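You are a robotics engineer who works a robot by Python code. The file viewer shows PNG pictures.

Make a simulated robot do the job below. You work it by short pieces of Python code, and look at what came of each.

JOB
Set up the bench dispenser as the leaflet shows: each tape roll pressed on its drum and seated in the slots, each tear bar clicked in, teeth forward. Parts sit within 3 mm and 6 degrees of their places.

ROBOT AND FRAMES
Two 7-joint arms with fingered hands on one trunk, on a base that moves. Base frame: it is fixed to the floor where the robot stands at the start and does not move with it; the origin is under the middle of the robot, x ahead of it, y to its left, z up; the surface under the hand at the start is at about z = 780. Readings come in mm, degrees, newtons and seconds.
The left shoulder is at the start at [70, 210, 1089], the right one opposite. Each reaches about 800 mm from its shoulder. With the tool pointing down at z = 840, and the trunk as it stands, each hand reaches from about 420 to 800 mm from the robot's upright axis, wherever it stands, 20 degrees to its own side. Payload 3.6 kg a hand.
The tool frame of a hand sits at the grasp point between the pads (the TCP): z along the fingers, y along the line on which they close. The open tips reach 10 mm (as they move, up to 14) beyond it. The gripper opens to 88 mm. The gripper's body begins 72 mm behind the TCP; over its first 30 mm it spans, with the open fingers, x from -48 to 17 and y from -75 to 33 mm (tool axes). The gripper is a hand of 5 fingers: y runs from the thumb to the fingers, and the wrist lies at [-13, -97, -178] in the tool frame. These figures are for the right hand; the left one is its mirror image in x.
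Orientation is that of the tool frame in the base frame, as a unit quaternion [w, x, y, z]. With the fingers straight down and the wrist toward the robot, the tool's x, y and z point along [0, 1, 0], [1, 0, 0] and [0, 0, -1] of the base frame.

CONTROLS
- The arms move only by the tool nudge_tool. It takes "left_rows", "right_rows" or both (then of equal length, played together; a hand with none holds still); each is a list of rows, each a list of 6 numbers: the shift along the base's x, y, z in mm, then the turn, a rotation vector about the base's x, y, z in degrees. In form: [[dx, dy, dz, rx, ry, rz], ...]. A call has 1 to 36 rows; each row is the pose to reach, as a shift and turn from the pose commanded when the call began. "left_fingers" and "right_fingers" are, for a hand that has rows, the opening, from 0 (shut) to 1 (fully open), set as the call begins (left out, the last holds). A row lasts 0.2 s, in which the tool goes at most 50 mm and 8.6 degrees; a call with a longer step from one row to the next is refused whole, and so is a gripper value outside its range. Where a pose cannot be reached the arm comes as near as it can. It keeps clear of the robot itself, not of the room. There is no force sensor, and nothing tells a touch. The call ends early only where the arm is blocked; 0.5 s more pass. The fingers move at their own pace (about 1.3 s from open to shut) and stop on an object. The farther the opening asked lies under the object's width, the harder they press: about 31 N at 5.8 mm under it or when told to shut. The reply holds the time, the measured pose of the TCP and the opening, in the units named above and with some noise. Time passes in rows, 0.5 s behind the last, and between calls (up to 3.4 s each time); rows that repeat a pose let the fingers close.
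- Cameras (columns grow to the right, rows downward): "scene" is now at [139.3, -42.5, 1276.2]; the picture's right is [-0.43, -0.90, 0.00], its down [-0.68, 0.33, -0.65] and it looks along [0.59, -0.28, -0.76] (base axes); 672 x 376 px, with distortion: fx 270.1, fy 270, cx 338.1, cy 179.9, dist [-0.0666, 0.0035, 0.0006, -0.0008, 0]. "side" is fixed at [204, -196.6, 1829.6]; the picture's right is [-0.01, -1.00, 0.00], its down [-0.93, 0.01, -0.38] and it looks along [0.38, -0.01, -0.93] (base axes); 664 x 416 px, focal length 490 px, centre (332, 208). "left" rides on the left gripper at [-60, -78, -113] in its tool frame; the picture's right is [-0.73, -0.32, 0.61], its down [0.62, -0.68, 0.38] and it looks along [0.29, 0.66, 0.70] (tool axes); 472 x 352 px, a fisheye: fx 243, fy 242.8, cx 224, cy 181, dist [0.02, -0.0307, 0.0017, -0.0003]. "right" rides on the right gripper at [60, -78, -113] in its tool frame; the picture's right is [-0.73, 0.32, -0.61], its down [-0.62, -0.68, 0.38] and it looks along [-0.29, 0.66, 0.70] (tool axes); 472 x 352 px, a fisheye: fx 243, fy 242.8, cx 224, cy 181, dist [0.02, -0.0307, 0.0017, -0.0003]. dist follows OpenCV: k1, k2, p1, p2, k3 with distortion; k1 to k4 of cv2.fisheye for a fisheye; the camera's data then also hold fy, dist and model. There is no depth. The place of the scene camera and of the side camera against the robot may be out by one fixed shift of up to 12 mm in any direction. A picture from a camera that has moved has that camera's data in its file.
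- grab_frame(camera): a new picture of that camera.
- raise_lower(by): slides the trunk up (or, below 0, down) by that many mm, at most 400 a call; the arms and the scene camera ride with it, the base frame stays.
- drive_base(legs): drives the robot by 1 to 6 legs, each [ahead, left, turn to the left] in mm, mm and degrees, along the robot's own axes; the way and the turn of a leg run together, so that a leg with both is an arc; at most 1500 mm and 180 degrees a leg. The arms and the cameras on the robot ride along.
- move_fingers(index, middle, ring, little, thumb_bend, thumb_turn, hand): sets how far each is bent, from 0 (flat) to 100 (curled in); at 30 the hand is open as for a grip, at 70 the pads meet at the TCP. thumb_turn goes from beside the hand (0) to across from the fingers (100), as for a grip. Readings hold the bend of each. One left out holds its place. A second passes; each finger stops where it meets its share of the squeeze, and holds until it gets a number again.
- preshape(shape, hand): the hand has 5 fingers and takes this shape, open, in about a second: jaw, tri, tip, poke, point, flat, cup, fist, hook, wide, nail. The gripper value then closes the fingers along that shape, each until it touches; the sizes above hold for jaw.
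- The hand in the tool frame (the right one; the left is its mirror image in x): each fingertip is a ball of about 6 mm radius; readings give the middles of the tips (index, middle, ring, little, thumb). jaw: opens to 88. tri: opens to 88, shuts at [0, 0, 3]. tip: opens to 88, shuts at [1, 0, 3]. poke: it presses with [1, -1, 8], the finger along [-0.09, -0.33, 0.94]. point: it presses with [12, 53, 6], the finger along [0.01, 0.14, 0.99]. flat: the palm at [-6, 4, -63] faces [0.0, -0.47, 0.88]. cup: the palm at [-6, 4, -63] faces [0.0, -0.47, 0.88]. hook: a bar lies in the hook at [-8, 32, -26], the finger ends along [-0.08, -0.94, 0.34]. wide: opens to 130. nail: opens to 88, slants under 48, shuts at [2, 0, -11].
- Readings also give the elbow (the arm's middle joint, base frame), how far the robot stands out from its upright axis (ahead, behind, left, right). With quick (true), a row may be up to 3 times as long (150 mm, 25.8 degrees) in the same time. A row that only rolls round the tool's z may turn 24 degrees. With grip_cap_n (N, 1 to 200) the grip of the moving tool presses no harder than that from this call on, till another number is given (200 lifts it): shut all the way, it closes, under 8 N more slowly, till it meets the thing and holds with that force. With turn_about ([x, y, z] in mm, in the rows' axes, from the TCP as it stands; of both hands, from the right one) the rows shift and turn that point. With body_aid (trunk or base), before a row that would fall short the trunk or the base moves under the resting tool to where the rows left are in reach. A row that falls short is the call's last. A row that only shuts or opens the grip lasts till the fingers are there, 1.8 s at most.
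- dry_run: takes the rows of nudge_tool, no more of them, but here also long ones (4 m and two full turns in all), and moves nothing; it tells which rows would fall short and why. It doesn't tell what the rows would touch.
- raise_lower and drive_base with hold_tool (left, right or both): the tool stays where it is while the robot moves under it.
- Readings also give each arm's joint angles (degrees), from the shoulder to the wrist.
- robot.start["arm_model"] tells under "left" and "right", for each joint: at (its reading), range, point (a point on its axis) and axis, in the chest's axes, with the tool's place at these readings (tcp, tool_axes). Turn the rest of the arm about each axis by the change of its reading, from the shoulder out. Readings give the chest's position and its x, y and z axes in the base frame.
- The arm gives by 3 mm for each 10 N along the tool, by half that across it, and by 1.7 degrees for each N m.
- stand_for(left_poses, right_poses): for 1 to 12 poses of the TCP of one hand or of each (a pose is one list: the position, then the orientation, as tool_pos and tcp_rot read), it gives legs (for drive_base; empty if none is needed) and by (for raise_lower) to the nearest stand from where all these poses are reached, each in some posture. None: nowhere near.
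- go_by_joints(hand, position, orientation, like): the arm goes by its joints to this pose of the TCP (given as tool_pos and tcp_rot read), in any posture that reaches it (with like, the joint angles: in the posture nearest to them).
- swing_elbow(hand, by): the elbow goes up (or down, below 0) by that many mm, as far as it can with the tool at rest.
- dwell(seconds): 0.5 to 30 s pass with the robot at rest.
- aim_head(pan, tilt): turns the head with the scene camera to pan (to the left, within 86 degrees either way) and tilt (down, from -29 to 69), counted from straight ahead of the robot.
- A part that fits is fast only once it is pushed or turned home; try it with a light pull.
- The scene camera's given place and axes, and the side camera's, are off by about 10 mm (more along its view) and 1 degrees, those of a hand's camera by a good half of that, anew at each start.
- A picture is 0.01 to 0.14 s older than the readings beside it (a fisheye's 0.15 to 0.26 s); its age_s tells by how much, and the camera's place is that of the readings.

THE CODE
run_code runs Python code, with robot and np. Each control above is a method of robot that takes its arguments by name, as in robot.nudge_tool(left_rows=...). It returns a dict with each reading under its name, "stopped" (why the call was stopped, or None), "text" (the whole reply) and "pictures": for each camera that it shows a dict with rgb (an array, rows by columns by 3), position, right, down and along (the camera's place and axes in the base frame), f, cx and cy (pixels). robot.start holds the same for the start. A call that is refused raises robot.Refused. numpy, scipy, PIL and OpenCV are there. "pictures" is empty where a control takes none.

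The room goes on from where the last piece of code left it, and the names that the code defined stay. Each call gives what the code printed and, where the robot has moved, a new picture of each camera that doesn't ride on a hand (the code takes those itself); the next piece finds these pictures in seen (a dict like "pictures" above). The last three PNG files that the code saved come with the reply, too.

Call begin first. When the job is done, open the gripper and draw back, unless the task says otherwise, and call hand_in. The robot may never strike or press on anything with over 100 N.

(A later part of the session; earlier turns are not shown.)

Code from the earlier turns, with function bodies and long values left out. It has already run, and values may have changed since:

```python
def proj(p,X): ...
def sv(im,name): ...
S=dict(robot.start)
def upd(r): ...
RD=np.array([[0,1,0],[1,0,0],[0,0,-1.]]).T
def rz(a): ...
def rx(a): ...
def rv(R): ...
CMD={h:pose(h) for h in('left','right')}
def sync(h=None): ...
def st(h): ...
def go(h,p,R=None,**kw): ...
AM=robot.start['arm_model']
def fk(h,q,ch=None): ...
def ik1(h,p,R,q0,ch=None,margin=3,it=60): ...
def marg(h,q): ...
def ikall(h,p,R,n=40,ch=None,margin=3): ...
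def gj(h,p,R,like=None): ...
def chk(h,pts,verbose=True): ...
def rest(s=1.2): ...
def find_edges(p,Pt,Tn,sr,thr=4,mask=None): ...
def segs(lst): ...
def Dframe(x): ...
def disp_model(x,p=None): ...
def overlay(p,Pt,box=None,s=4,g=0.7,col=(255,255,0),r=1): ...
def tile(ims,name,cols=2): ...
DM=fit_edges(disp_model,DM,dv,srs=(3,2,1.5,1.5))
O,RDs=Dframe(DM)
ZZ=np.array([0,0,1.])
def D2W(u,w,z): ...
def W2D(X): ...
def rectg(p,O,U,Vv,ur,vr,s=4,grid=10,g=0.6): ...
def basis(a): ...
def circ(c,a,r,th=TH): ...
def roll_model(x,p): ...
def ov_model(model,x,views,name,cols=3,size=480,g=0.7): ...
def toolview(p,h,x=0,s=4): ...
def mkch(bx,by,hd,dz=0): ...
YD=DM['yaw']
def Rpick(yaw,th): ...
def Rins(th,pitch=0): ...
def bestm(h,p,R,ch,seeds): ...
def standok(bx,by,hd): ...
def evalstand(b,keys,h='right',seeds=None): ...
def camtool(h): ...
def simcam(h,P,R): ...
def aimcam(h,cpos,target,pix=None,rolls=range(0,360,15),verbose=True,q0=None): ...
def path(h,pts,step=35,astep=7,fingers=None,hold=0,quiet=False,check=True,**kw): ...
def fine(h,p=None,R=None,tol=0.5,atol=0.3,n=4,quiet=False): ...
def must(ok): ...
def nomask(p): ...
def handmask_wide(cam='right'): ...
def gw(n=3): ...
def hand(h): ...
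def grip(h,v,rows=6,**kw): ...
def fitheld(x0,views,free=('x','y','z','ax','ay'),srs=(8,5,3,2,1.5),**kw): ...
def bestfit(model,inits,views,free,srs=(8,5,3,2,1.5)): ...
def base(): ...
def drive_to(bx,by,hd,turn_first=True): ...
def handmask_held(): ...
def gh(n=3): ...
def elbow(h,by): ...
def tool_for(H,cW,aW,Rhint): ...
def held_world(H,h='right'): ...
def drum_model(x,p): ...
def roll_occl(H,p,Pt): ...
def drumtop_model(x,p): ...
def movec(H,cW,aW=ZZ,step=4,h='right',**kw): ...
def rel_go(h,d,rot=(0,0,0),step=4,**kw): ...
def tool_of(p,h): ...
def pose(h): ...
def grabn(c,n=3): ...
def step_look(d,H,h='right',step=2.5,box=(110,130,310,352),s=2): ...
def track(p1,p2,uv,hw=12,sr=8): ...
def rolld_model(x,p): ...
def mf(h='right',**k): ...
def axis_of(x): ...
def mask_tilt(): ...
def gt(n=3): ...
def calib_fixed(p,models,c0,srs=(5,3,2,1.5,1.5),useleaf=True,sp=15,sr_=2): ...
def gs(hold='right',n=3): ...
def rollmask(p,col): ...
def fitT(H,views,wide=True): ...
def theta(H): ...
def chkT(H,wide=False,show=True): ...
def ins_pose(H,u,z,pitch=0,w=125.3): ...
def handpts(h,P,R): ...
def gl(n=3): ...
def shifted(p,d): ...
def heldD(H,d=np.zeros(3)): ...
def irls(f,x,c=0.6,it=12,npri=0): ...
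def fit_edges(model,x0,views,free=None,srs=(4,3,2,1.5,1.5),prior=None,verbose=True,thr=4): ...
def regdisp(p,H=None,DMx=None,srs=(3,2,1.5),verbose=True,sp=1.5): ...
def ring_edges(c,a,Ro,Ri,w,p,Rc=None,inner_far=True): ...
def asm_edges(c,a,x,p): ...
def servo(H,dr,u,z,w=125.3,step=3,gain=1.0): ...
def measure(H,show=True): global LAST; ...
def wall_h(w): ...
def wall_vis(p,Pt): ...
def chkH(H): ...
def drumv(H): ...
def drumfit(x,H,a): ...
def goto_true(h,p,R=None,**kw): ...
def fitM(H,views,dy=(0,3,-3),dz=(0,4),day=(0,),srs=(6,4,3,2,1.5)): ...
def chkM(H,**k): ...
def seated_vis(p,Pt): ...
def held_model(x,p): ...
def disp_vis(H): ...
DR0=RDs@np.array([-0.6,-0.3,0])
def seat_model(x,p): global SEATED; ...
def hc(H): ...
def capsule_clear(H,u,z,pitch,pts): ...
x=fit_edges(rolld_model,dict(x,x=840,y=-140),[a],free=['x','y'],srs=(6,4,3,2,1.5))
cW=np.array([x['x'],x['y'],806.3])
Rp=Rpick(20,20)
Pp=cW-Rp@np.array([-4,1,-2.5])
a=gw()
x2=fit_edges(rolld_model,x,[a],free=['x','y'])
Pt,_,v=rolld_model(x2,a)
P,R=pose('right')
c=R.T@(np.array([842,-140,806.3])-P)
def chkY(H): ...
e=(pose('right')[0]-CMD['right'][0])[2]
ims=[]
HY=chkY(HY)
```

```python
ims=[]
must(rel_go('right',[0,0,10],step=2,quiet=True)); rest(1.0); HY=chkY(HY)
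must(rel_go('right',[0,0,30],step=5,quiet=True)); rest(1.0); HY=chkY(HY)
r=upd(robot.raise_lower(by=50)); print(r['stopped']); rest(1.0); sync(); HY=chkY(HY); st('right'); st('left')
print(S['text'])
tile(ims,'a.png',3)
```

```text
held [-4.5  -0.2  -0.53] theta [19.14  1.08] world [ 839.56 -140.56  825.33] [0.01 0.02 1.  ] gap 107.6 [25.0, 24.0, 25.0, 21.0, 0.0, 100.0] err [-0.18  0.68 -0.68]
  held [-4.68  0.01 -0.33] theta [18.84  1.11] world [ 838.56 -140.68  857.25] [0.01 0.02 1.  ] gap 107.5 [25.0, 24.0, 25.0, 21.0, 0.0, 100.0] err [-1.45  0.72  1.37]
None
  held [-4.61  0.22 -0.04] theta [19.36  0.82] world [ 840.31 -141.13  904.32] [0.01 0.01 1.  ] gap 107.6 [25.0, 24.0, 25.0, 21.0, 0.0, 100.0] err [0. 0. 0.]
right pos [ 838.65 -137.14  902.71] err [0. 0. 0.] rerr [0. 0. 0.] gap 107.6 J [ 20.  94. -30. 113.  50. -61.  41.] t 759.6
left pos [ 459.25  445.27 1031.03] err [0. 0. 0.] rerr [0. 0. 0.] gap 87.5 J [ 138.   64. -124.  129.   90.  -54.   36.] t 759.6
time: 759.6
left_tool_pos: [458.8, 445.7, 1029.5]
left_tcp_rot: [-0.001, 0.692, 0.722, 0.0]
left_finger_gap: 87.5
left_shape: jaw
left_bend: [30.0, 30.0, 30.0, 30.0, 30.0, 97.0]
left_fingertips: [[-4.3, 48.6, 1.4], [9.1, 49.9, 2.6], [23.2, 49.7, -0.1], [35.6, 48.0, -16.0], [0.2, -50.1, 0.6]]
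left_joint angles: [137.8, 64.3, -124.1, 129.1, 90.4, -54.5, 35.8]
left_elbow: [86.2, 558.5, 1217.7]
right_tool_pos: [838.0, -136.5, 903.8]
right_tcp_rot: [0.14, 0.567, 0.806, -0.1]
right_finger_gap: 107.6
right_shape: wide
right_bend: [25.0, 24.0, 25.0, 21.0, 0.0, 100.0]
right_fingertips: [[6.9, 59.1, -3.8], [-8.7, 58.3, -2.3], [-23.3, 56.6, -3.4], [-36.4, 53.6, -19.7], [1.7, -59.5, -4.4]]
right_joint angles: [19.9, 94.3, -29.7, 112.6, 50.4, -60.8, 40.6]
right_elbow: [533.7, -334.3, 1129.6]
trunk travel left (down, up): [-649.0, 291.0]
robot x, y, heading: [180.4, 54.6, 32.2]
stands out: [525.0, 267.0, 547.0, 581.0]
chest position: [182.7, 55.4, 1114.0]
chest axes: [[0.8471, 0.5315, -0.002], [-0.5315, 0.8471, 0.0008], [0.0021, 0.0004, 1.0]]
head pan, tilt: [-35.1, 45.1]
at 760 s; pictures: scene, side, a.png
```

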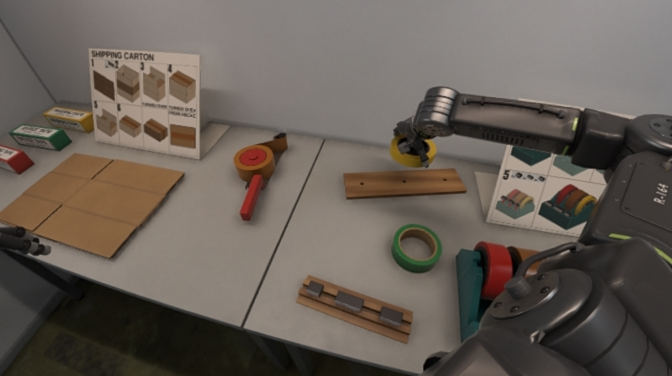

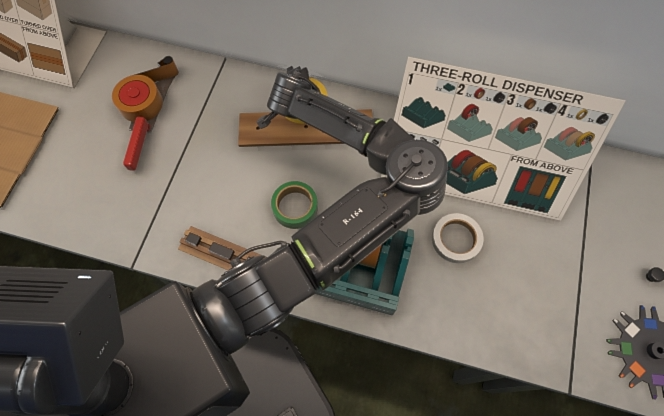

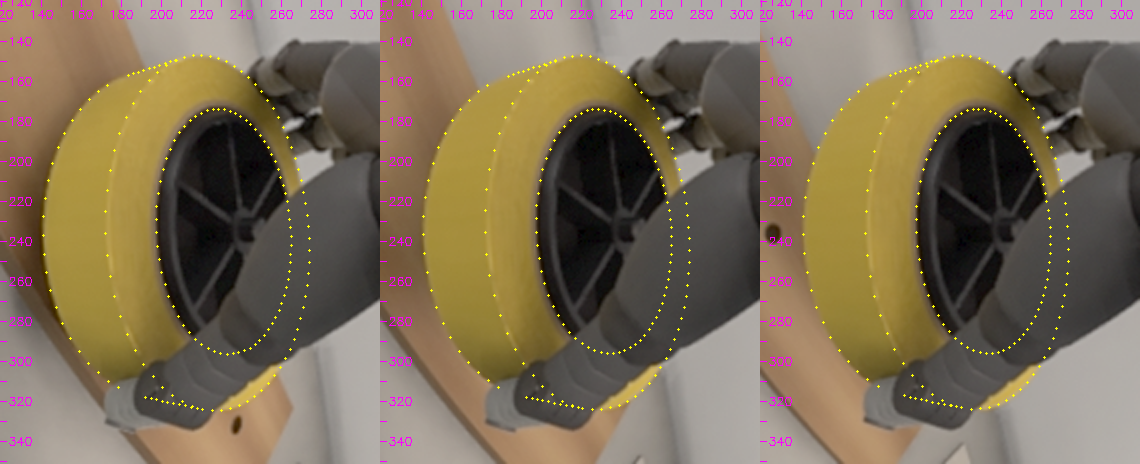

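```python
ims=[]
must(go('right',[775,-60,1010],rz(20)@rx(5)@RD,step=15,astep=3,quiet=True)); rest(1.0); HY=chkY(HY); st('right')
drive_to(60,90,-5,turn_first=False); HY=chkY(HY); st('right'); st('left')
tile(ims,'a.png',2)
```

```text
held [-4.99  0.21  0.22] theta [18.8   1.29] world [ 774.97  -64.17 1012.51] [ 0.15 -0.37  0.92] gap 107.5 [25.0, 24.0, 25.0, 21.0, 0.0, 100.0] err [-1.93  0.41  3.13]
right pos [ 773.07  -59.59 1013.13] err [-1.93  0.41  3.13] rerr [-0.18 -0.51  0.01] gap 107.5 J [ 32. 104. -25. 121.  83. -58.  44.] t 763.0
stopped None [61.6 92.9 -5.5] ['stands out: [511.0, 267.0, 547.0, 582.0]']
  held [-4.96  0.24  0.08] theta [18.87  1.21] world [ 459.27 -365.63 1011.92] [-0.11 -0.38  0.92] gap 107.5 [25.0, 24.0, 25.0, 21.0, 0.0, 100.0] err [0. 0. 0.]
right pos [ 460.5  -360.84 1012.38] err [0. 0. 0.] rerr [0. 0. 0.] gap 107.5 J [ 32. 104. -25. 121.  83. -58.  44.] t 767.1
left pos [ 518.73  234.28 1029.43] err [0. 0. 0.] rerr [0. 0. 0.] gap 87.5 J [ 138.   64. -124.  129.   90.  -54.   36.] t 767.1
at 767 s; pictures: scene, side, a.png
```

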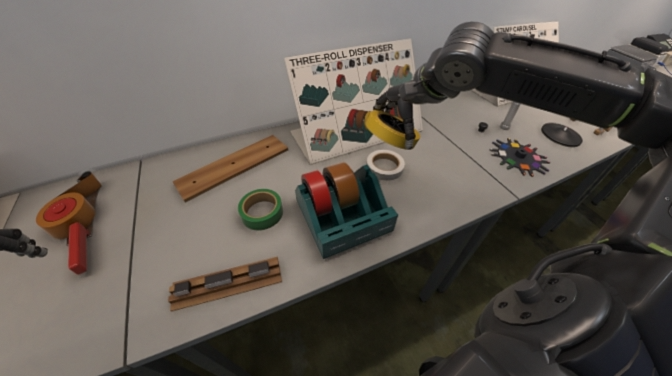

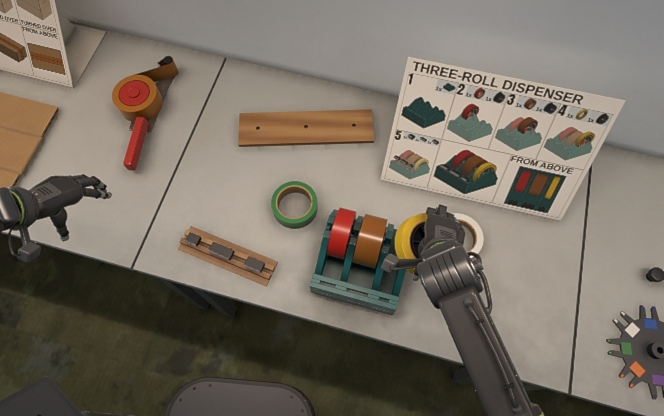

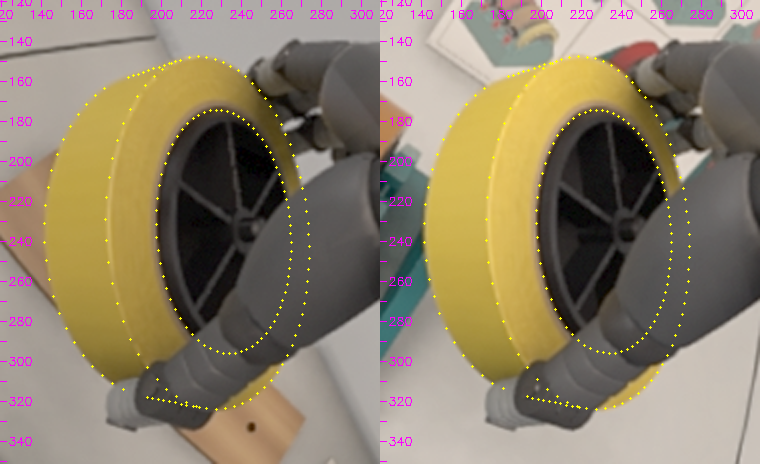

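```python
FY={'thumb': ([(1.5, -59.8, -4.2), (1, -55.5, -23), (0, -37, -47)], 8.5), 'index': ([(6.5, 59.1, -3.8), (6, 58, -17.5), (6, 50.5, -37), (8, 27, -66)], 7.5), 'middle': ([(-8.7, 58.3, -2.3), (-9, 57.5, -16.5), (-9, 51, -37), (-9, 27, -68)], 7.5), 'ring': ([(-23.3, 56.6, -3.4), (-23.5, 55.5, -17.5), (-24, 49.5, -37), (-25, 25, -66)], 7.5), 'little': ([(-36.4, 53.6, -19.7), (-37, 50, -33), (-38, 42.5, -48), (-40, 20, -68)], 7.5)}
for z in (853,857,861):
  for pitch in (-6,-3,0):
    print(z,pitch,capsule_clear(HY,153.6,z,pitch,FY))
P1,R1=ins_pose(HY,160,965,-3); P2,R2=ins_pose(HY,153.6,853,-3)
print(P1,P2); chk('right',[(P1,R1),(P2,R2)])
ims=[]
must(go('right',P1,R1,step=12,astep=3,quiet=True)); rest(1.2); HY=chkY(HY); st('right'); print(S['right_elbow'])
tile(ims,'a.png',1)
```

```text
853 -6 {'thumb': -0.5, 'index': 13.8, 'middle': 9.9, 'ring': 2.6, 'little': -3.5, 'wrist z': 892}
853 -3 {'thumb': 1.1, 'index': 13.8, 'middle': 8.8, 'ring': 0.8, 'little': -5.6, 'wrist z': 898}
853 0 {'thumb': 2.5, 'index': 13.7, 'middle': 7.6, 'ring': -1.4, 'little': -5.7, 'wrist z': 903}
857 -6 {'thumb': 2.7, 'index': 16.0, 'middle': 12.1, 'ring': 4.8, 'little': -1.3, 'wrist z': 896}
857 -3 {'thumb': 4.2, 'index': 15.8, 'middle': 11.0, 'ring': 3.0, 'little': -3.7, 'wrist z': 902}
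857 0 {'thumb': 5.7, 'index': 15.7, 'middle': 9.8, 'ring': 0.8, 'little': -5.8, 'wrist z': 907}
861 -6 {'thumb': 5.8, 'index': 18.6, 'middle': 14.3, 'ring': 7.0, 'little': 0.9, 'wrist z': 900}
861 -3 {'thumb': 7.4, 'index': 18.1, 'middle': 13.3, 'ring': 5.3, 'little': -1.5, 'wrist z': 906}
861 0 {'thumb': 8.8, 'index': 17.7, 'middle': 12.0, 'ring': 3.0, 'little': -4.0, 'wrist z': 911}
[ 503.62 -340.07  969.7 ] [ 505.41 -333.93  857.7 ]
right hand would fall short: row 2 (row 2: joint 3, 5 at its end (1 is at the shoulder); short by 112.0 mm and 0.0 degrees; another posture of the arm reaches the last pose; with body_aid the robot looks for a place from which the rows are in reach)
  held [-5.57 -0.88 -0.97] theta [19.36  1.72] world [ 501.08 -342.01  965.68] [-0.27 -0.96 -0.  ] gap 107.5 [25.0, 24.0, 25.0, 21.0, 0.0, 100.0] err [-1.11  0.47  0.97]
right pos [ 502.51 -339.6   970.67] err [-1.11  0.47  0.97] rerr [-0.16  0.22 -0.19] gap 107.5 J [ 133.  100. -145.   98.  164.  -36.  -15.] t 773.6
[71.9, -427.0, 1070.5]
at 774 s; pictures: scene, side, a.png
```

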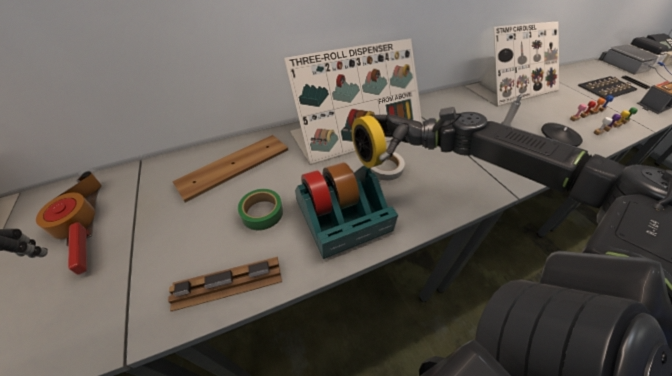

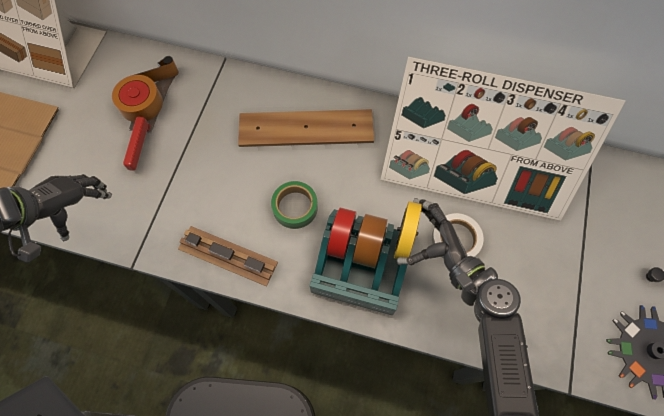

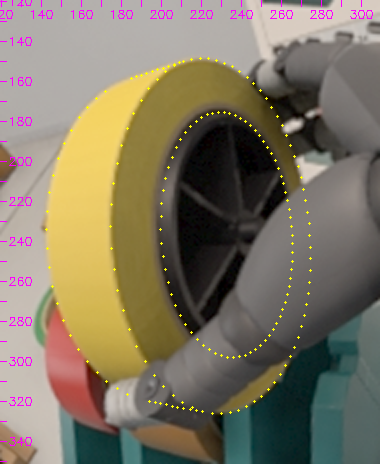

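```python
print(AM['right']['range'])
P,R=pose('right')
o=ikall('right',P,R,n=120); o.sort(key=lambda q:fk('right',q)[2][3][2])
for q in o[::3]: print(np.round(q),round(marg('right',q).min()),np.round(fk('right',q)[2][3]))
print('seat'); o=ikall('right',P2,R2,n=80); o.sort(key=lambda q:fk('right',q)[2][3][2])
for q in o[::3]: print(np.round(q),round(marg('right',q).min()),np.round(fk('right',q)[2][3]))
```

```text
[[-66.0, 170.0], [-23.0, 147.0], [-147.0, 147.0], [2.0, 144.0], [-164.0, 164.0], [-81.0, 81.0], [-172.0, 172.0]]
[  7.  35.  35.  97.  94. -78.  23.] 3 [ 145. -320.  879.]
[  7.  35.  35.  97.  94. -78.  23.] 3 [ 145. -320.  879.]
[  7.  35.  35.  97.  94. -78.  23.] 3 [ 145. -320.  879.]
[  7.  35.  35.  97.  94. -78.  23.] 3 [ 145. -320.  879.]
[  7.  36.  35.  97.  94. -77.  23.] 4 [ 143. -322.  880.]
[  4.  39.  33.  97.  97. -74.  23.] 7 [ 133. -331.  887.]
[   3.   40.   33.   97.  -81.   72. -157.] 9 [ 128. -336.  891.]
[ -1.  45.  30.  97. 104. -67.  22.] 14 [ 112. -351.  906.]
[ -4.  50.  28.  97. 110. -61.  20.] 20 [  98. -366.  924.]
[  -6.   51.   27.   97.  -68.   59. -161.] 11 [  94. -371.  931.]
[ -7.  52.  27.  97. 113. -58.  18.] 23 [  91. -374.  935.]
[  -9.   55.   26.   97.  -64.   55. -163.] 9 [  86. -381.  946.]
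[ -11.   57.   25.   97.  -60.   53. -165.] 7 [  82. -387.  957.]
[ -12.   59.   24.   97.  -58.   52. -166.] 6 [  80. -391.  963.]
[ -13.   60.   24.   97.  -56.   50. -167.] 5 [  77. -394.  970.]
[ -16.   62.   24.   97.  -53.   48. -169.] 3 [  75. -399.  980.]
[ -16.   62.   24.   97.  -53.   48. -169.] 3 [  75. -399.  981.]
[-16.  63.  24.  97. 128. -47.  10.] 34 [  74. -400.  983.]
[-21.  68.  23.  97. 137. -43.   5.] 27 [  70. -410. 1007.]
[-29.  74.  25.  97. 148. -39.  -3.] 16 [  69. -419. 1037.]
[-41.  79.  31.  97. 161. -37. -12.] 3 [  72. -426. 1065.]
[-59.  83.  44.  97.  -9.  35. 160.] 7 [  77. -429. 1087.]
[-63.  83.  47.  97.  -7.  35. 159.] 3 [  77. -429. 1090.]
[ 49.  95. -71.  97.   9.  35. 146.] 26 [  88. -431. 1121.]
[ 30.  96. -54.  97.  14.  36. 143.] 29 [  92. -431. 1131.]
[  16.   98.  -42.   97. -161.  -36.  -41.] 3 [  97. -431. 1141.]
[  7.  99. -35.  97.  23.  37. 136.] 36 [ 101. -430. 1149.]
[ -2. 102. -29.  97.  30.  39. 131.] 41 [ 109. -428. 1162.]
[ -9. 105. -25.  97.  37.  41. 126.] 40 [ 119. -426. 1177.]
[ -14.  108.  -24.   97. -137.  -43.  -58.] 27 [ 129. -422. 1189.]
[-27. 120. -24.  97.  62.  54. 111.] 27 [ 173. -403. 1229.]
[-30. 123. -25.  97.  66.  57. 109.] 24 [ 187. -395. 1238.]
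seat
[  5.  26.  35.  86.  91. -78.   5.] 3 [ 144. -276.  849.]
[  5.  26.  35.  86.  91. -78.   5.] 3 [ 143. -278.  849.]
[  1.  31.  30.  86.  98. -71.   4.] 10 [ 125. -297.  860.]
[ -5.  42.  21.  86. 112. -60.   1.] 21 [  99. -335.  890.]
[-11.  62.   2.  86. 147. -42. -17.] 17 [  85. -395.  970.]
[-11.  68.  -6.  86. 160. -39. -26.] 4 [  90. -408.  996.]
[-11.  69.  -6.  86. 161. -39. -27.] 3 [  91. -409.  997.]
[ -4.  77. -21.  86.  -0.  38. 140.] 32 [ 103. -421. 1031.]
[  1.  79. -29.  86.   6.  38. 136.] 36 [ 109. -424. 1042.]
[ 17.  82. -50.  86.  16.  39. 129.] 42 [ 118. -427. 1059.]
[  25.   83.  -59.   86. -161.  -39.  -53.] 3 [ 121. -428. 1064.]
[ 25.  83. -59.  86.  19.  39. 127.] 42 [ 122. -428. 1064.]
[  36.   84.  -72.   86. -158.  -40.  -55.] 6 [ 126. -429. 1070.]
[ 54.  84. -91.  86.  26.  40. 122.] 41 [ 131. -429. 1077.]
[  64.   84. -103.   86.   29.   41.  120.] 40 [ 134. -429. 1081.]
[  94.   81. -138.   86. -142.  -44.  -66.] 9 [ 149. -429. 1098.]
at 774 s; pictures: none, as the robot has not moved
```

```python
q0=np.array(S['right_joint angles']); 
def dev(q0,q1):
    out=[]
    for t in np.linspace(0,1,11):
        p,Rr,pts=fk('right',q0+(q1-q0)*t); out.append(np.r_[p,np.linalg.norm(rv(Rr@R.T)),pts[3]])
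    print(np.round(out))
Pt_=P+[-20,-20,50]
q1,e=ik1('right',Pt_,R,[-16,63,24,97,128,-47,10]); print(np.round(q1),e)
dev(q0,q1)
```

```text
[-23.  66.  36.  98. 130. -52.  15.] 0.05218141031259306
[[ 501. -338.  972.    0.   72. -427. 1073.]
 [ 506. -335.  994.    6.   80. -430. 1094.]
 [ 514. -320. 1012.   11.   95. -432. 1108.]
 [ 524. -296. 1024.   15.  113. -432. 1112.]
 [ 532. -272. 1032.   18.  130. -431. 1107.]
 [ 537. -252. 1036.   20.  143. -430. 1093.]
 [ 539. -243. 1038.   20.  147. -427. 1073.]
 [ 536. -249. 1038.   18.  142. -424. 1049.]
 [ 527. -272. 1034.   14.  125. -419. 1027.]
 [ 510. -310. 1027.    8.   98. -414. 1011.]
 [ 482. -360. 1021.    0.   63. -407. 1003.]]
at 774 s; pictures: none, as the robot has not moved
```

```python
ims=[]
rel_go('right',[0,0,20],step=8,quiet=True)
gj('right',Pt_,R,like=q1); rest(1.2); HY=chkY(HY); st('right'); print(S['right_elbow'])
P1,R1=ins_pose(HY,156,940,-4); P2,R2=ins_pose(HY,153.6,853,-4)
chk('right',[(P1,R1),(P2,R2)])
tile(ims,'a.png',1)
```

```text
Traceback (most recent call last):
  File "code117", line 3, in <module>
    gj('right',Pt_,R,like=q1); rest(1.2); HY=chkY(HY); st('right'); print(S['right_elbow'])
    ~~^^^^^^^^^^^^^^^^^^^^^^^
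  File "code5", line 5, in gj
    r=upd(robot.go_by_joints(**a)); CMD[h]=(np.array(p,float),R)
          ~~~~~~~~~~~~~~~~~~^^^^^
Refused: it found no way there; nothing moved
at 775 s; pictures: scene, side
```

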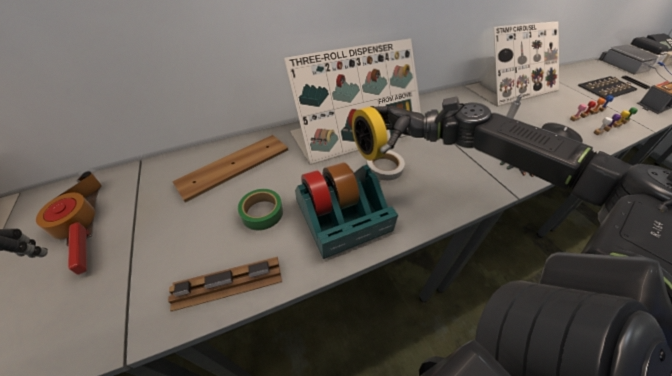

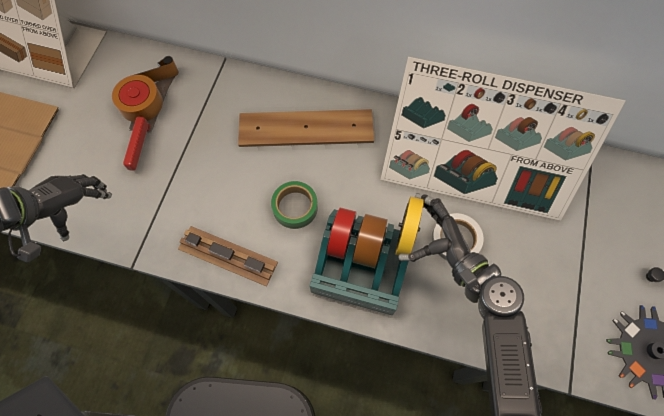

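```python
st('right')
Pm=np.array([590,-340,1020.]); Rm_=rz(YD)@rx(35)@RD
chk('right',[(Pm,Rm_)])
o=ikall('right',Pm,Rm_,n=100); o=[q for q in o if q[5]<0]; o.sort(key=lambda q:fk('right',q)[2][3][2])
for q in o[::2]: print(np.round(q),round(marg('right',q).min()),np.round(fk('right',q)[2][3]))
```

```text
right pos [ 504.16 -339.29  990.71] err [0.53 0.78 1.01] rerr [ 0.21 -0.09 -0.17] gap 107.4 J [ 131.  100. -140.   99.  161.  -36.  -10.] t 774.7
every row is in reach
[ 41.  57.  -7.  90.  77. -78.  31.] 3 [ 218. -391. 1006.]
[ 41.  57.  -7.  90.  77. -78.  31.] 3 [ 218. -391. 1006.]
[ 41.  58.  -8.  90.  77. -78.  31.] 3 [ 217. -393. 1007.]
[ 42.  62. -13.  90.  81. -74.  32.] 7 [ 208. -401. 1021.]
[ 43.  63. -15.  90.  83. -72.  32.] 9 [ 205. -404. 1027.]
[ 44.  65. -18.  90.  84. -70.  32.] 11 [ 201. -407. 1034.]
[ 50.  70. -29.  90.  89. -65.  33.] 16 [ 191. -415. 1056.]
[ 52.  71. -33.  90.  91. -63.  33.] 18 [ 189. -418. 1064.]
[ 53.  72. -35.  90.  92. -62.  33.] 19 [ 188. -418. 1067.]
[ 58.  73. -42.  90.  94. -60.  32.] 21 [ 184. -421. 1077.]
[ 68.  76. -55.  90.  98. -56.  32.] 25 [ 180. -423. 1093.]
[ 79.  77. -69.  90. 101. -53.  31.] 28 [ 178. -425. 1107.]
[ 90.  78. -82.  90. 104. -50.  31.] 31 [ 176. -425. 1119.]
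[-63. 103.  65.  90. 112. -45.  28.] 3 [ 173. -424. 1147.]
[-63. 103.  65.  90. 112. -45.  28.] 3 [ 173. -424. 1147.]
[-63. 103.  65.  90. 112. -45.  28.] 3 [ 173. -424. 1147.]
[ 123.   76. -123.   90.  114.  -43.   27.] 24 [ 173. -423. 1155.]
[-48. 106.  46.  90. 119. -40.  25.] 18 [ 173. -421. 1169.]
[ 136.   73. -140.   90.  122.  -39.   23.] 7 [ 174. -419. 1177.]
[-42. 108.  38.  90. 123. -38.  23.] 24 [ 174. -418. 1180.]
[-39. 109.  32.  90. 127. -36.  21.] 27 [ 175. -416. 1190.]
[-37. 110.  30.  90. 128. -35.  20.] 29 [ 175. -414. 1194.]
[-37. 110.  29.  90. 129. -35.  20.] 29 [ 175. -414. 1195.]
[-36. 111.  27.  90. 130. -35.  19.] 30 [ 176. -413. 1199.]
[-35. 112.  25.  90. 132. -34.  18.] 31 [ 176. -412. 1203.]
[-30. 117.  15.  90. 144. -30.   9.] 20 [ 182. -402. 1227.]
[-28. 123.   7.  90. 161. -27.  -2.] 3 [ 190. -388. 1251.]
[-28. 123.   7.  90. 161. -27.  -2.] 3 [ 190. -388. 1251.]
[123.  -1. 122.  90. -77. -78. -64.] 3 [ 374. -165. 1268.]
[123.  -1. 122.  90. -77. -78. -64.] 3 [ 374. -166. 1268.]
[123.  -1. 122.  90. -77. -78. -64.] 3 [ 373. -166. 1269.]
[123.  -1. 123.  90. -78. -77. -64.] 4 [ 372. -167. 1271.]
[124.  -1. 123.  90. -78. -77. -64.] 4 [ 371. -168. 1272.]
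[127.   2. 128.  90. -82. -72. -65.] 9 [ 360. -179. 1286.]
[128.   2. 129.  90. -83. -71. -65.] 10 [ 357. -183. 1290.]
[ -30.  144.  -14.   90. -138.  -32.  -47.] 3 [ 237. -323. 1313.]
at 775 s; pictures: scene, side
```

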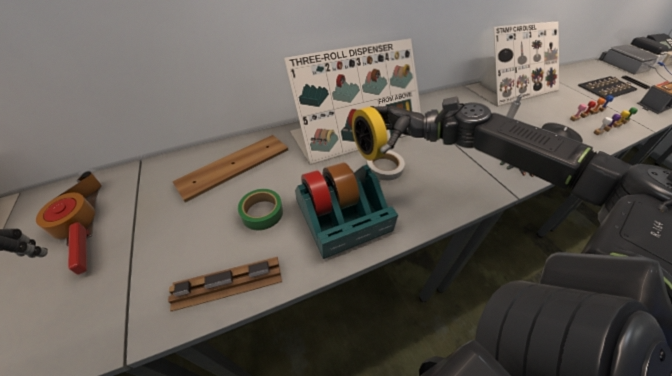

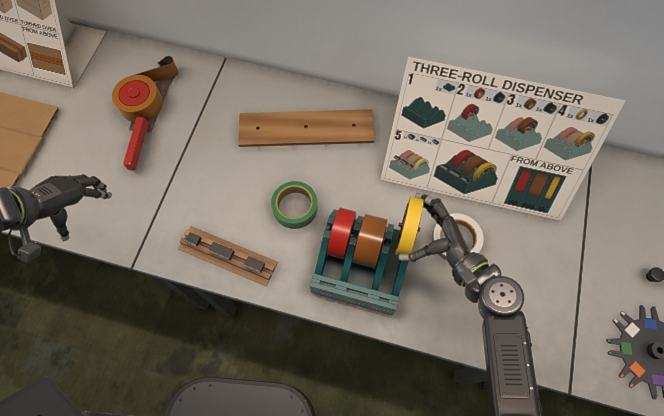

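```python
ims=[]
must(go('right',Pm,Rm_,step=12,astep=3,quiet=True)); st('right'); print(S['right_elbow'])
dz=1040-S['right_elbow'][2]
r=upd(robot.swing_elbow(hand='right',by=float(dz))); print(r['stopped'],[l for l in r['text'].split('\n') if 'elbow' in l]); rest(1.0); st('right'); HY=chkY(HY)
Pa,Ra=ins_pose(HY,156,985,-4); Pa=Pa+[60,0,0]
P1,R1=ins_pose(HY,156,940,-4); P2,R2=ins_pose(HY,153.6,853,-4)
chk('right',[(Pa,Ra),(P1,R1),(P2,R2)])
```

```text
right pos [ 591.61 -339.47 1020.84] err [1.61 0.53 0.84] rerr [-0.03 -0.07  0.04] gap 107.4 J [ 126.   76. -125.   90.  114.  -43.   28.] t 777.8
[168.9, -423.7, 1150.1]
None ['left_elbow: [290.3, 549.1, 1215.8]', 'right_elbow: [193.9, -415.9, 1045.8]']
right pos [ 590.51 -339.46 1021.76] err [0.51 0.54 1.76] rerr [-0.03  0.06 -0.02] gap 107.4 J [ 48.  68. -24.  90.  87. -67.  33.] t 781.2
  held [-5.51 -0.25 -0.25] theta [18.59  2.04] world [ 588.96 -343.85 1018.81] [-0.19 -0.78  0.59] gap 107.4 [25.0, 24.0, 25.0, 21.0, 0.0, 100.0] err [0.51 0.54 1.76]
every row is in reach
at 781 s; pictures: scene, side
```

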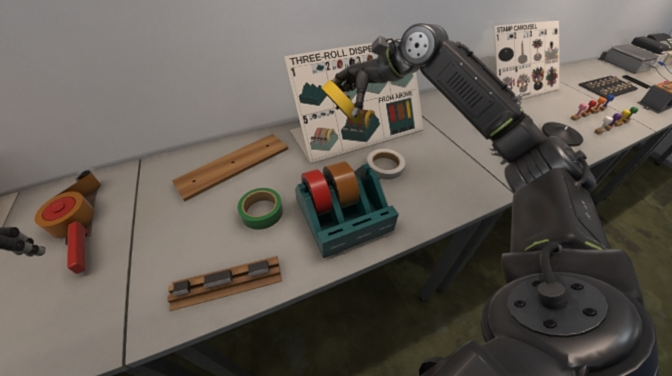

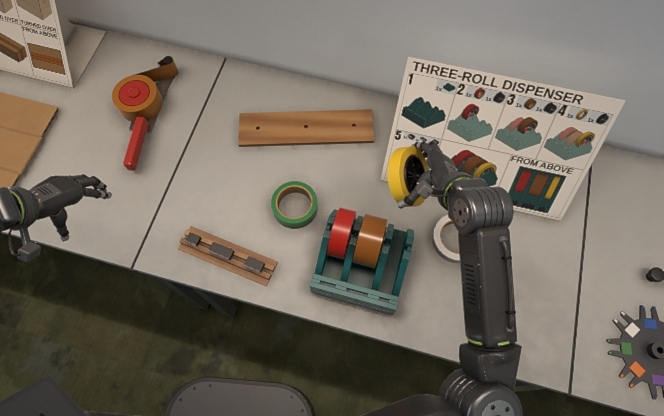

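```python
must(path('right',[(Pa,Ra),(P1+[0,0,10],R1)],step=12,astep=3,quiet=True)); rest(1.0); st('right'); print(S['right_elbow']); HY=chkY(HY)
for cp in (D2W(120,-70,960),D2W(140,-80,940),D2W(80,-40,1000),D2W(100,-60,920)):
    for pix in ((340,120),(224,100)):
        print(W2D(cp),pix); o=aimcam('left',cp,D2W(150,110,880),pix=pix,verbose=False)
        for m,P,R,q in o[:3]:
            hp=handpts('left',P,R); print('  ',round(m),np.round(q),{k:np.round(W2D(v)).astype(int).tolist() for k,v in hp.items() if k in('idx','lit','thumb','wrist')})
```

```text
right pos [ 505.57 -334.05  955.05] err [ 0.3   1.87 -0.1 ] rerr [ 0.14  0.23 -0.11] gap 107.0 J [-14.  59.  23.  98. 125. -47.  11.] t 786.7
[71.5, -390.3, 959.0]
  held [-5.75 -0.99 -0.51] theta [18.92  2.09] world [ 504.24 -336.03  949.7 ] [-0.28 -0.96 -0.01] gap 107.0 [25.0, 24.0, 25.0, 21.0, 0.0, 100.0] err [ 0.3   1.87 -0.1 ]
[120. -70. 960.] (340, 120)
[120. -70. 960.] (224, 100)
   3 [ 64. -20. -97.  81.  14. -66. 128.] {'idx': [128, 69, 851], 'lit': [86, 61, 831], 'thumb': [144, -43, 844], 'wrist': [23, -109, 967]}
   2 [ 56. -21. -94.  79.   2. -63. 140.] {'idx': [140, 66, 849], 'lit': [104, 53, 820], 'thumb': [167, -43, 851], 'wrist': [28, -119, 947]}
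   2 [ 70. -21. -98.  81.  23. -69. 115.] {'idx': [117, 73, 856], 'lit': [71, 70, 847], 'thumb': [119, -39, 842], 'wrist': [24, -99, 989]}
[140. -80. 940.] (340, 120)
[140. -80. 940.] (224, 100)
[  80.  -40. 1000.] (340, 120)
   4 [  93.  -19. -100.   83.   39.  -77.   88.] {'idx': [56, 126, 943], 'lit': [12, 129, 959], 'thumb': [26, 22, 910], 'wrist': [8, -68, 1070]}
   3 [  94.  -20. -108.   90.   49.  -70.  155.] {'idx': [46, 68, 864], 'lit': [8, 44, 850], 'thumb': [93, -34, 879], 'wrist': [-1, -102, 1023]}
   3 [  98.  -20. -110.   89.   51.  -69.  141.] {'idx': [39, 85, 882], 'lit': [-4, 68, 874], 'thumb': [71, -23, 880], 'wrist': [-5, -91, 1034]}
[  80.  -40. 1000.] (224, 100)
   10 [ 72. -13. -93.  84.  41. -53. 116.] {'idx': [119, 64, 863], 'lit': [77, 59, 842], 'thumb': [112, -47, 883], 'wrist': [-23, -57, 1008]}
   10 [ 65. -13. -91.  86.  30. -52. 130.] {'idx': [130, 59, 862], 'lit': [94, 45, 835], 'thumb': [136, -50, 892], 'wrist': [-19, -73, 991]}
   9 [ 78. -14. -94.  82.  50. -55. 100.] {'idx': [110, 71, 866], 'lit': [64, 74, 854], 'thumb': [89, -39, 878], 'wrist': [-21, -43, 1027]}
[100. -60. 920.] (340, 120)
   4 [ 35. -19. -83.  79. -30. -77. 121.] {'idx': [54, 93, 844], 'lit': [16, 75, 822], 'thumb': [107, -2, 813], 'wrist': [23, -131, 916]}
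   3 [ 39. -20. -88.  77. -23. -76. 141.] {'idx': [66, 84, 824], 'lit': [37, 62, 794], 'thumb': [130, -9, 814], 'wrist': [30, -136, 903]}
   2 [ 35. -19. -80.  81. -33. -79. 104.] {'idx': [47, 100, 868], 'lit': [4, 86, 854], 'thumb': [85, 6, 819], 'wrist': [20, -127, 930]}
[100. -60. 920.] (224, 100)
   7 [ 57. -16. -95.  78.  -1. -54. 118.] {'idx': [126, 96, 841], 'lit': [83, 98, 822], 'thumb': [125, -13, 810], 'wrist': [-1, -85, 924]}
   7 [ 48. -16. -90.  75. -12. -47. 128.] {'idx': [137, 92, 837], 'lit': [100, 90, 809], 'thumb': [148, -19, 816], 'wrist': [2, -92, 902]}
   6 [  66.  -17. -100.   79.   10.  -59.  108.] {'idx': [117, 100, 847], 'lit': [70, 105, 839], 'thumb': [101, -6, 811], 'wrist': [1, -81, 947]}
at 787 s; pictures: scene, side
```

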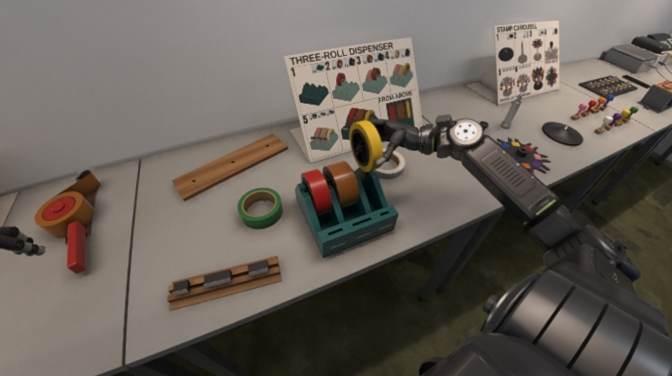

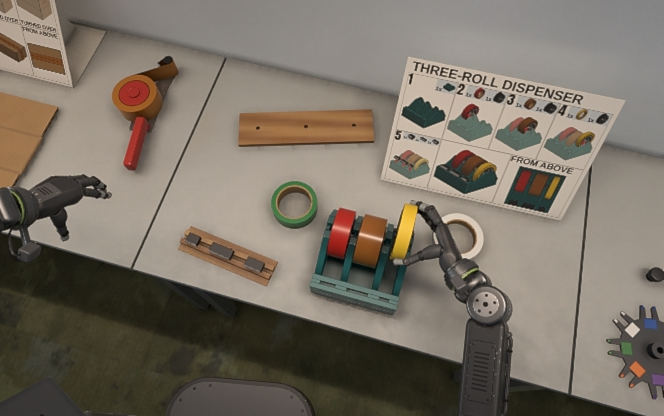

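```python
cands=[]
for cp in (D2W(20,-20,1040),D2W(50,0,1060),D2W(0,0,1030),D2W(-20,-30,1000),D2W(60,40,1070),D2W(30,60,1060)):
    for pix in ((340,120),(300,110)):
        o=aimcam('left',cp,D2W(150,120,885),pix=pix,verbose=False,rolls=range(0,360,20))
        for m,P,R,q in o[:4]:
            hp={k:W2D(v) for k,v in handpts('left',P,R).items()}
            def clr(v):
                lo=np.array([0,0,780]); hi=np.array([183,187,907]); return np.linalg.norm(np.maximum(np.maximum(lo-v,v-hi),0))
            c=min(clr(v) for v in hp.values())
            if c>22 and m>8: cands.append((m,c,cp,pix,P,R,q,hp))
for i,(m,c,cp,pix,P,R,q,hp) in enumerate(cands): print(i,round(m),round(c),W2D(cp),pix,np.round(q),{k:np.round(v).astype(int).tolist() for k,v in hp.items() if k in('idx','thumb')})
```

```text
0 16 33 [  20.  -20. 1040.] (340, 120) [ 95.  -7. -95.  88.  49. -62.  76.] {'idx': [34, 137, 960], 'thumb': [-13, 37, 937]}
1 9 27 [  50.    0. 1060.] (340, 120) [ 93. -12. -92.  81.  62. -72.  90.] {'idx': [28, 122, 934], 'thumb': [20, 10, 942]}
2 9 46 [  50.    0. 1060.] (340, 120) [ 97. -14. -94.  75.  62. -68.  70.] {'idx': [42, 143, 957], 'thumb': [5, 37, 953]}
at 787 s; pictures: none, as the robot has not moved
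```

```python
m,c,cp,pix,PL,RL,q,hp=cands[0]
must(path('left',[(PL+[0,60,50],RL),(PL,RL)],step=25,quiet=True)); rest(1.5); st('left')
def measure(H,show=True):
    a=gh(); b=gl(); dl=regdisp(b,H,verbose=False); dr=DR0.copy()
    d2=regdisp(shifted(a,dr),H,verbose=False,sp=SPR); dr=dr+d2; bs=shifted(b,dl-dr)
    H=fitheld(H,[a,bs],srs=(5,3,2,1.5),verbose=False); c,ang=heldD(H,dr)
    Pt,Tn,v=held_model(H,bs); E,n,ok=find_edges(bs,Pt,Tn,1.5); ok&=v; med=np.median(np.abs(((proj(bs,Pt)-E)*n).sum(1)[ok]))
    print('D',c,'yaw,tilt',ang,'| held',np.array([H['x'],H['y'],H['z']]),np.array(theta(H)),'| reg',dr@RDs,dl@RDs,'med',round(med,2),'err',(pose('right')[0]-CMD['right'][0])@RDs,'gap',S['right_finger_gap'])
    P2,_,v2=held_model(H,a); Pd,_,vd=disp_vis(H)(DM,a); Pe,_,ve=disp_vis(H)(DM,b)
    global LAST,LA,LB; LA,LB=a,b
    LAST=[overlay(bs,np.vstack([Pt[v],Pe[ve]-dr]),(260,20,440,220),4,g=0.6),overlay(a,np.vstack([P2[v2],Pd[vd]-dr]),(110,130,330,352),4,g=0.6)]
    return H,dr,c,ang
SPR=0.8
DR0=RDs@[-0.6,-0.3,0]
HY,dr,c,ang=measure(HY); tile(LAST,'a.png')
```

```text
left pos [ 509.5  -185.33  949.79] err [-0.97  0.34 -1.06] rerr [0.21 0.09 0.  ] gap 87.5 J [ 104.   -8. -104.   90.   55.  -55.   84.] t 792.6
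D [156.26 126.53 950.39] yaw,tilt [-0.54  0.86] | held [-4.71  1.32 -1.63] [17.61  1.67] | reg [ 0.61 -0.18 -0.53] [0.74 0.54 1.13] med 0.2 err [-1.46 -0.01 -0.37] gap 107.0
at 793 s; pictures: scene, side, a.png
```

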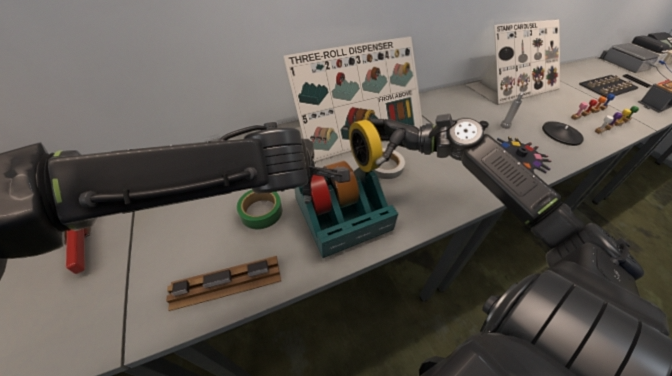

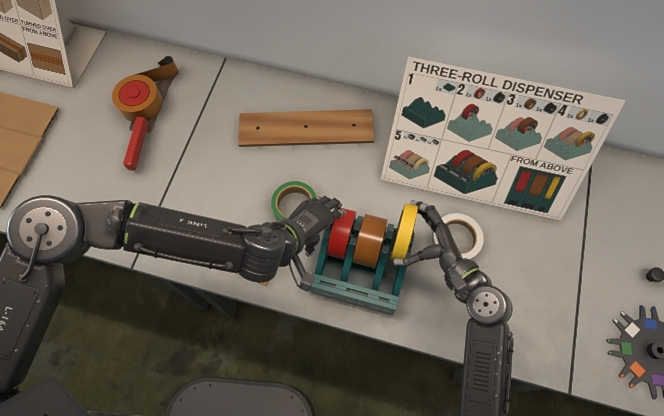

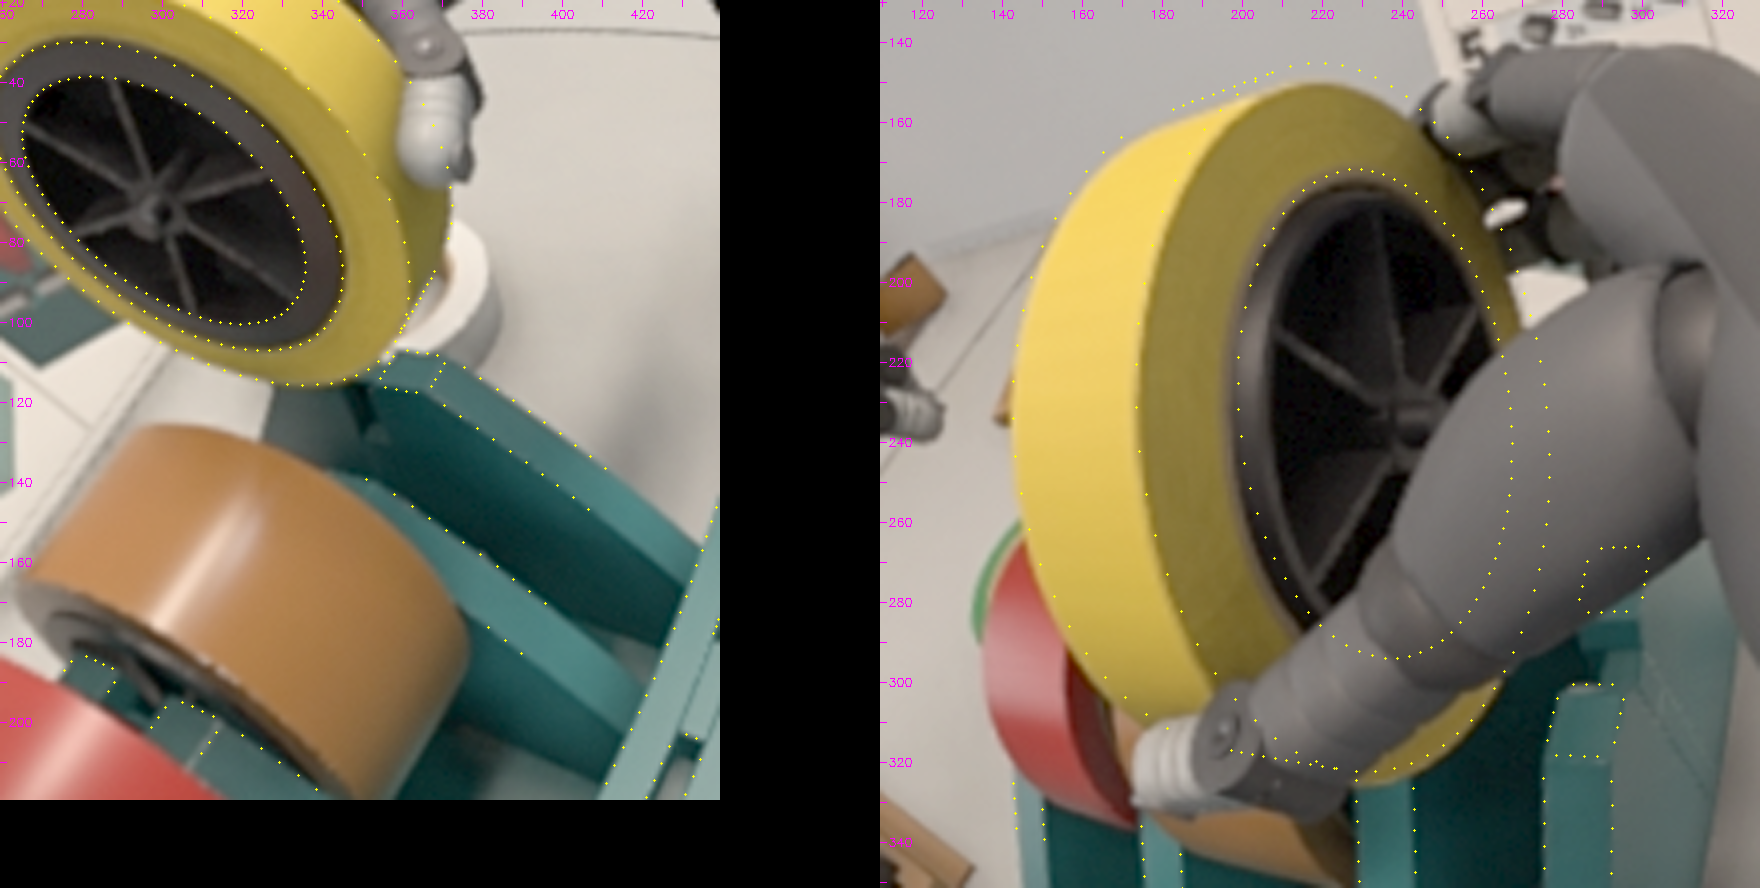

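```python
def sep(H,a,b):
    out=[]
    for p in (a,b):
        d=regdisp(p,H,verbose=False,sp=1.5)
        Hh=fitheld(H,[p],srs=(7,5,3,2,1.5),verbose=False); c,ang=heldD(Hh,d)
        print(p['cam'],'D',c,ang,'reg',d@RDs,'held',np.array([Hh['x'],Hh['y'],Hh['z']]),np.array(theta(Hh)))
        out.append((Hh,d))
    return out
o=sep(HY,LA,LB)
ims=[]
for (Hh,d),p,box in zip(o,(LA,LB),((110,130,330,352),(220,0,472,250))):
    Pt,_,v=held_model(Hh,p); Pd,_,vd=disp_vis(Hh)(DM,p)
    ims.append(overlay(p,np.vstack([Pt[v],Pd[vd]-d]),box,4 if p is LA else 3,g=0.6))
tile(ims,'a.png')
```

```text
right D [155.39 124.28 948.67] [-0.1  -0.16] reg [ 0.75 -0.23 -0.47] held [-5.97 -1.03 -0.25] [18.66  2.05]
left D [156.26 126.55 950.41] [-0.48  0.88] reg [0.74 0.54 1.12] held [-6.18  0.5  -1.04] [17.59  1.74]
at 793 s; pictures: a.png
```

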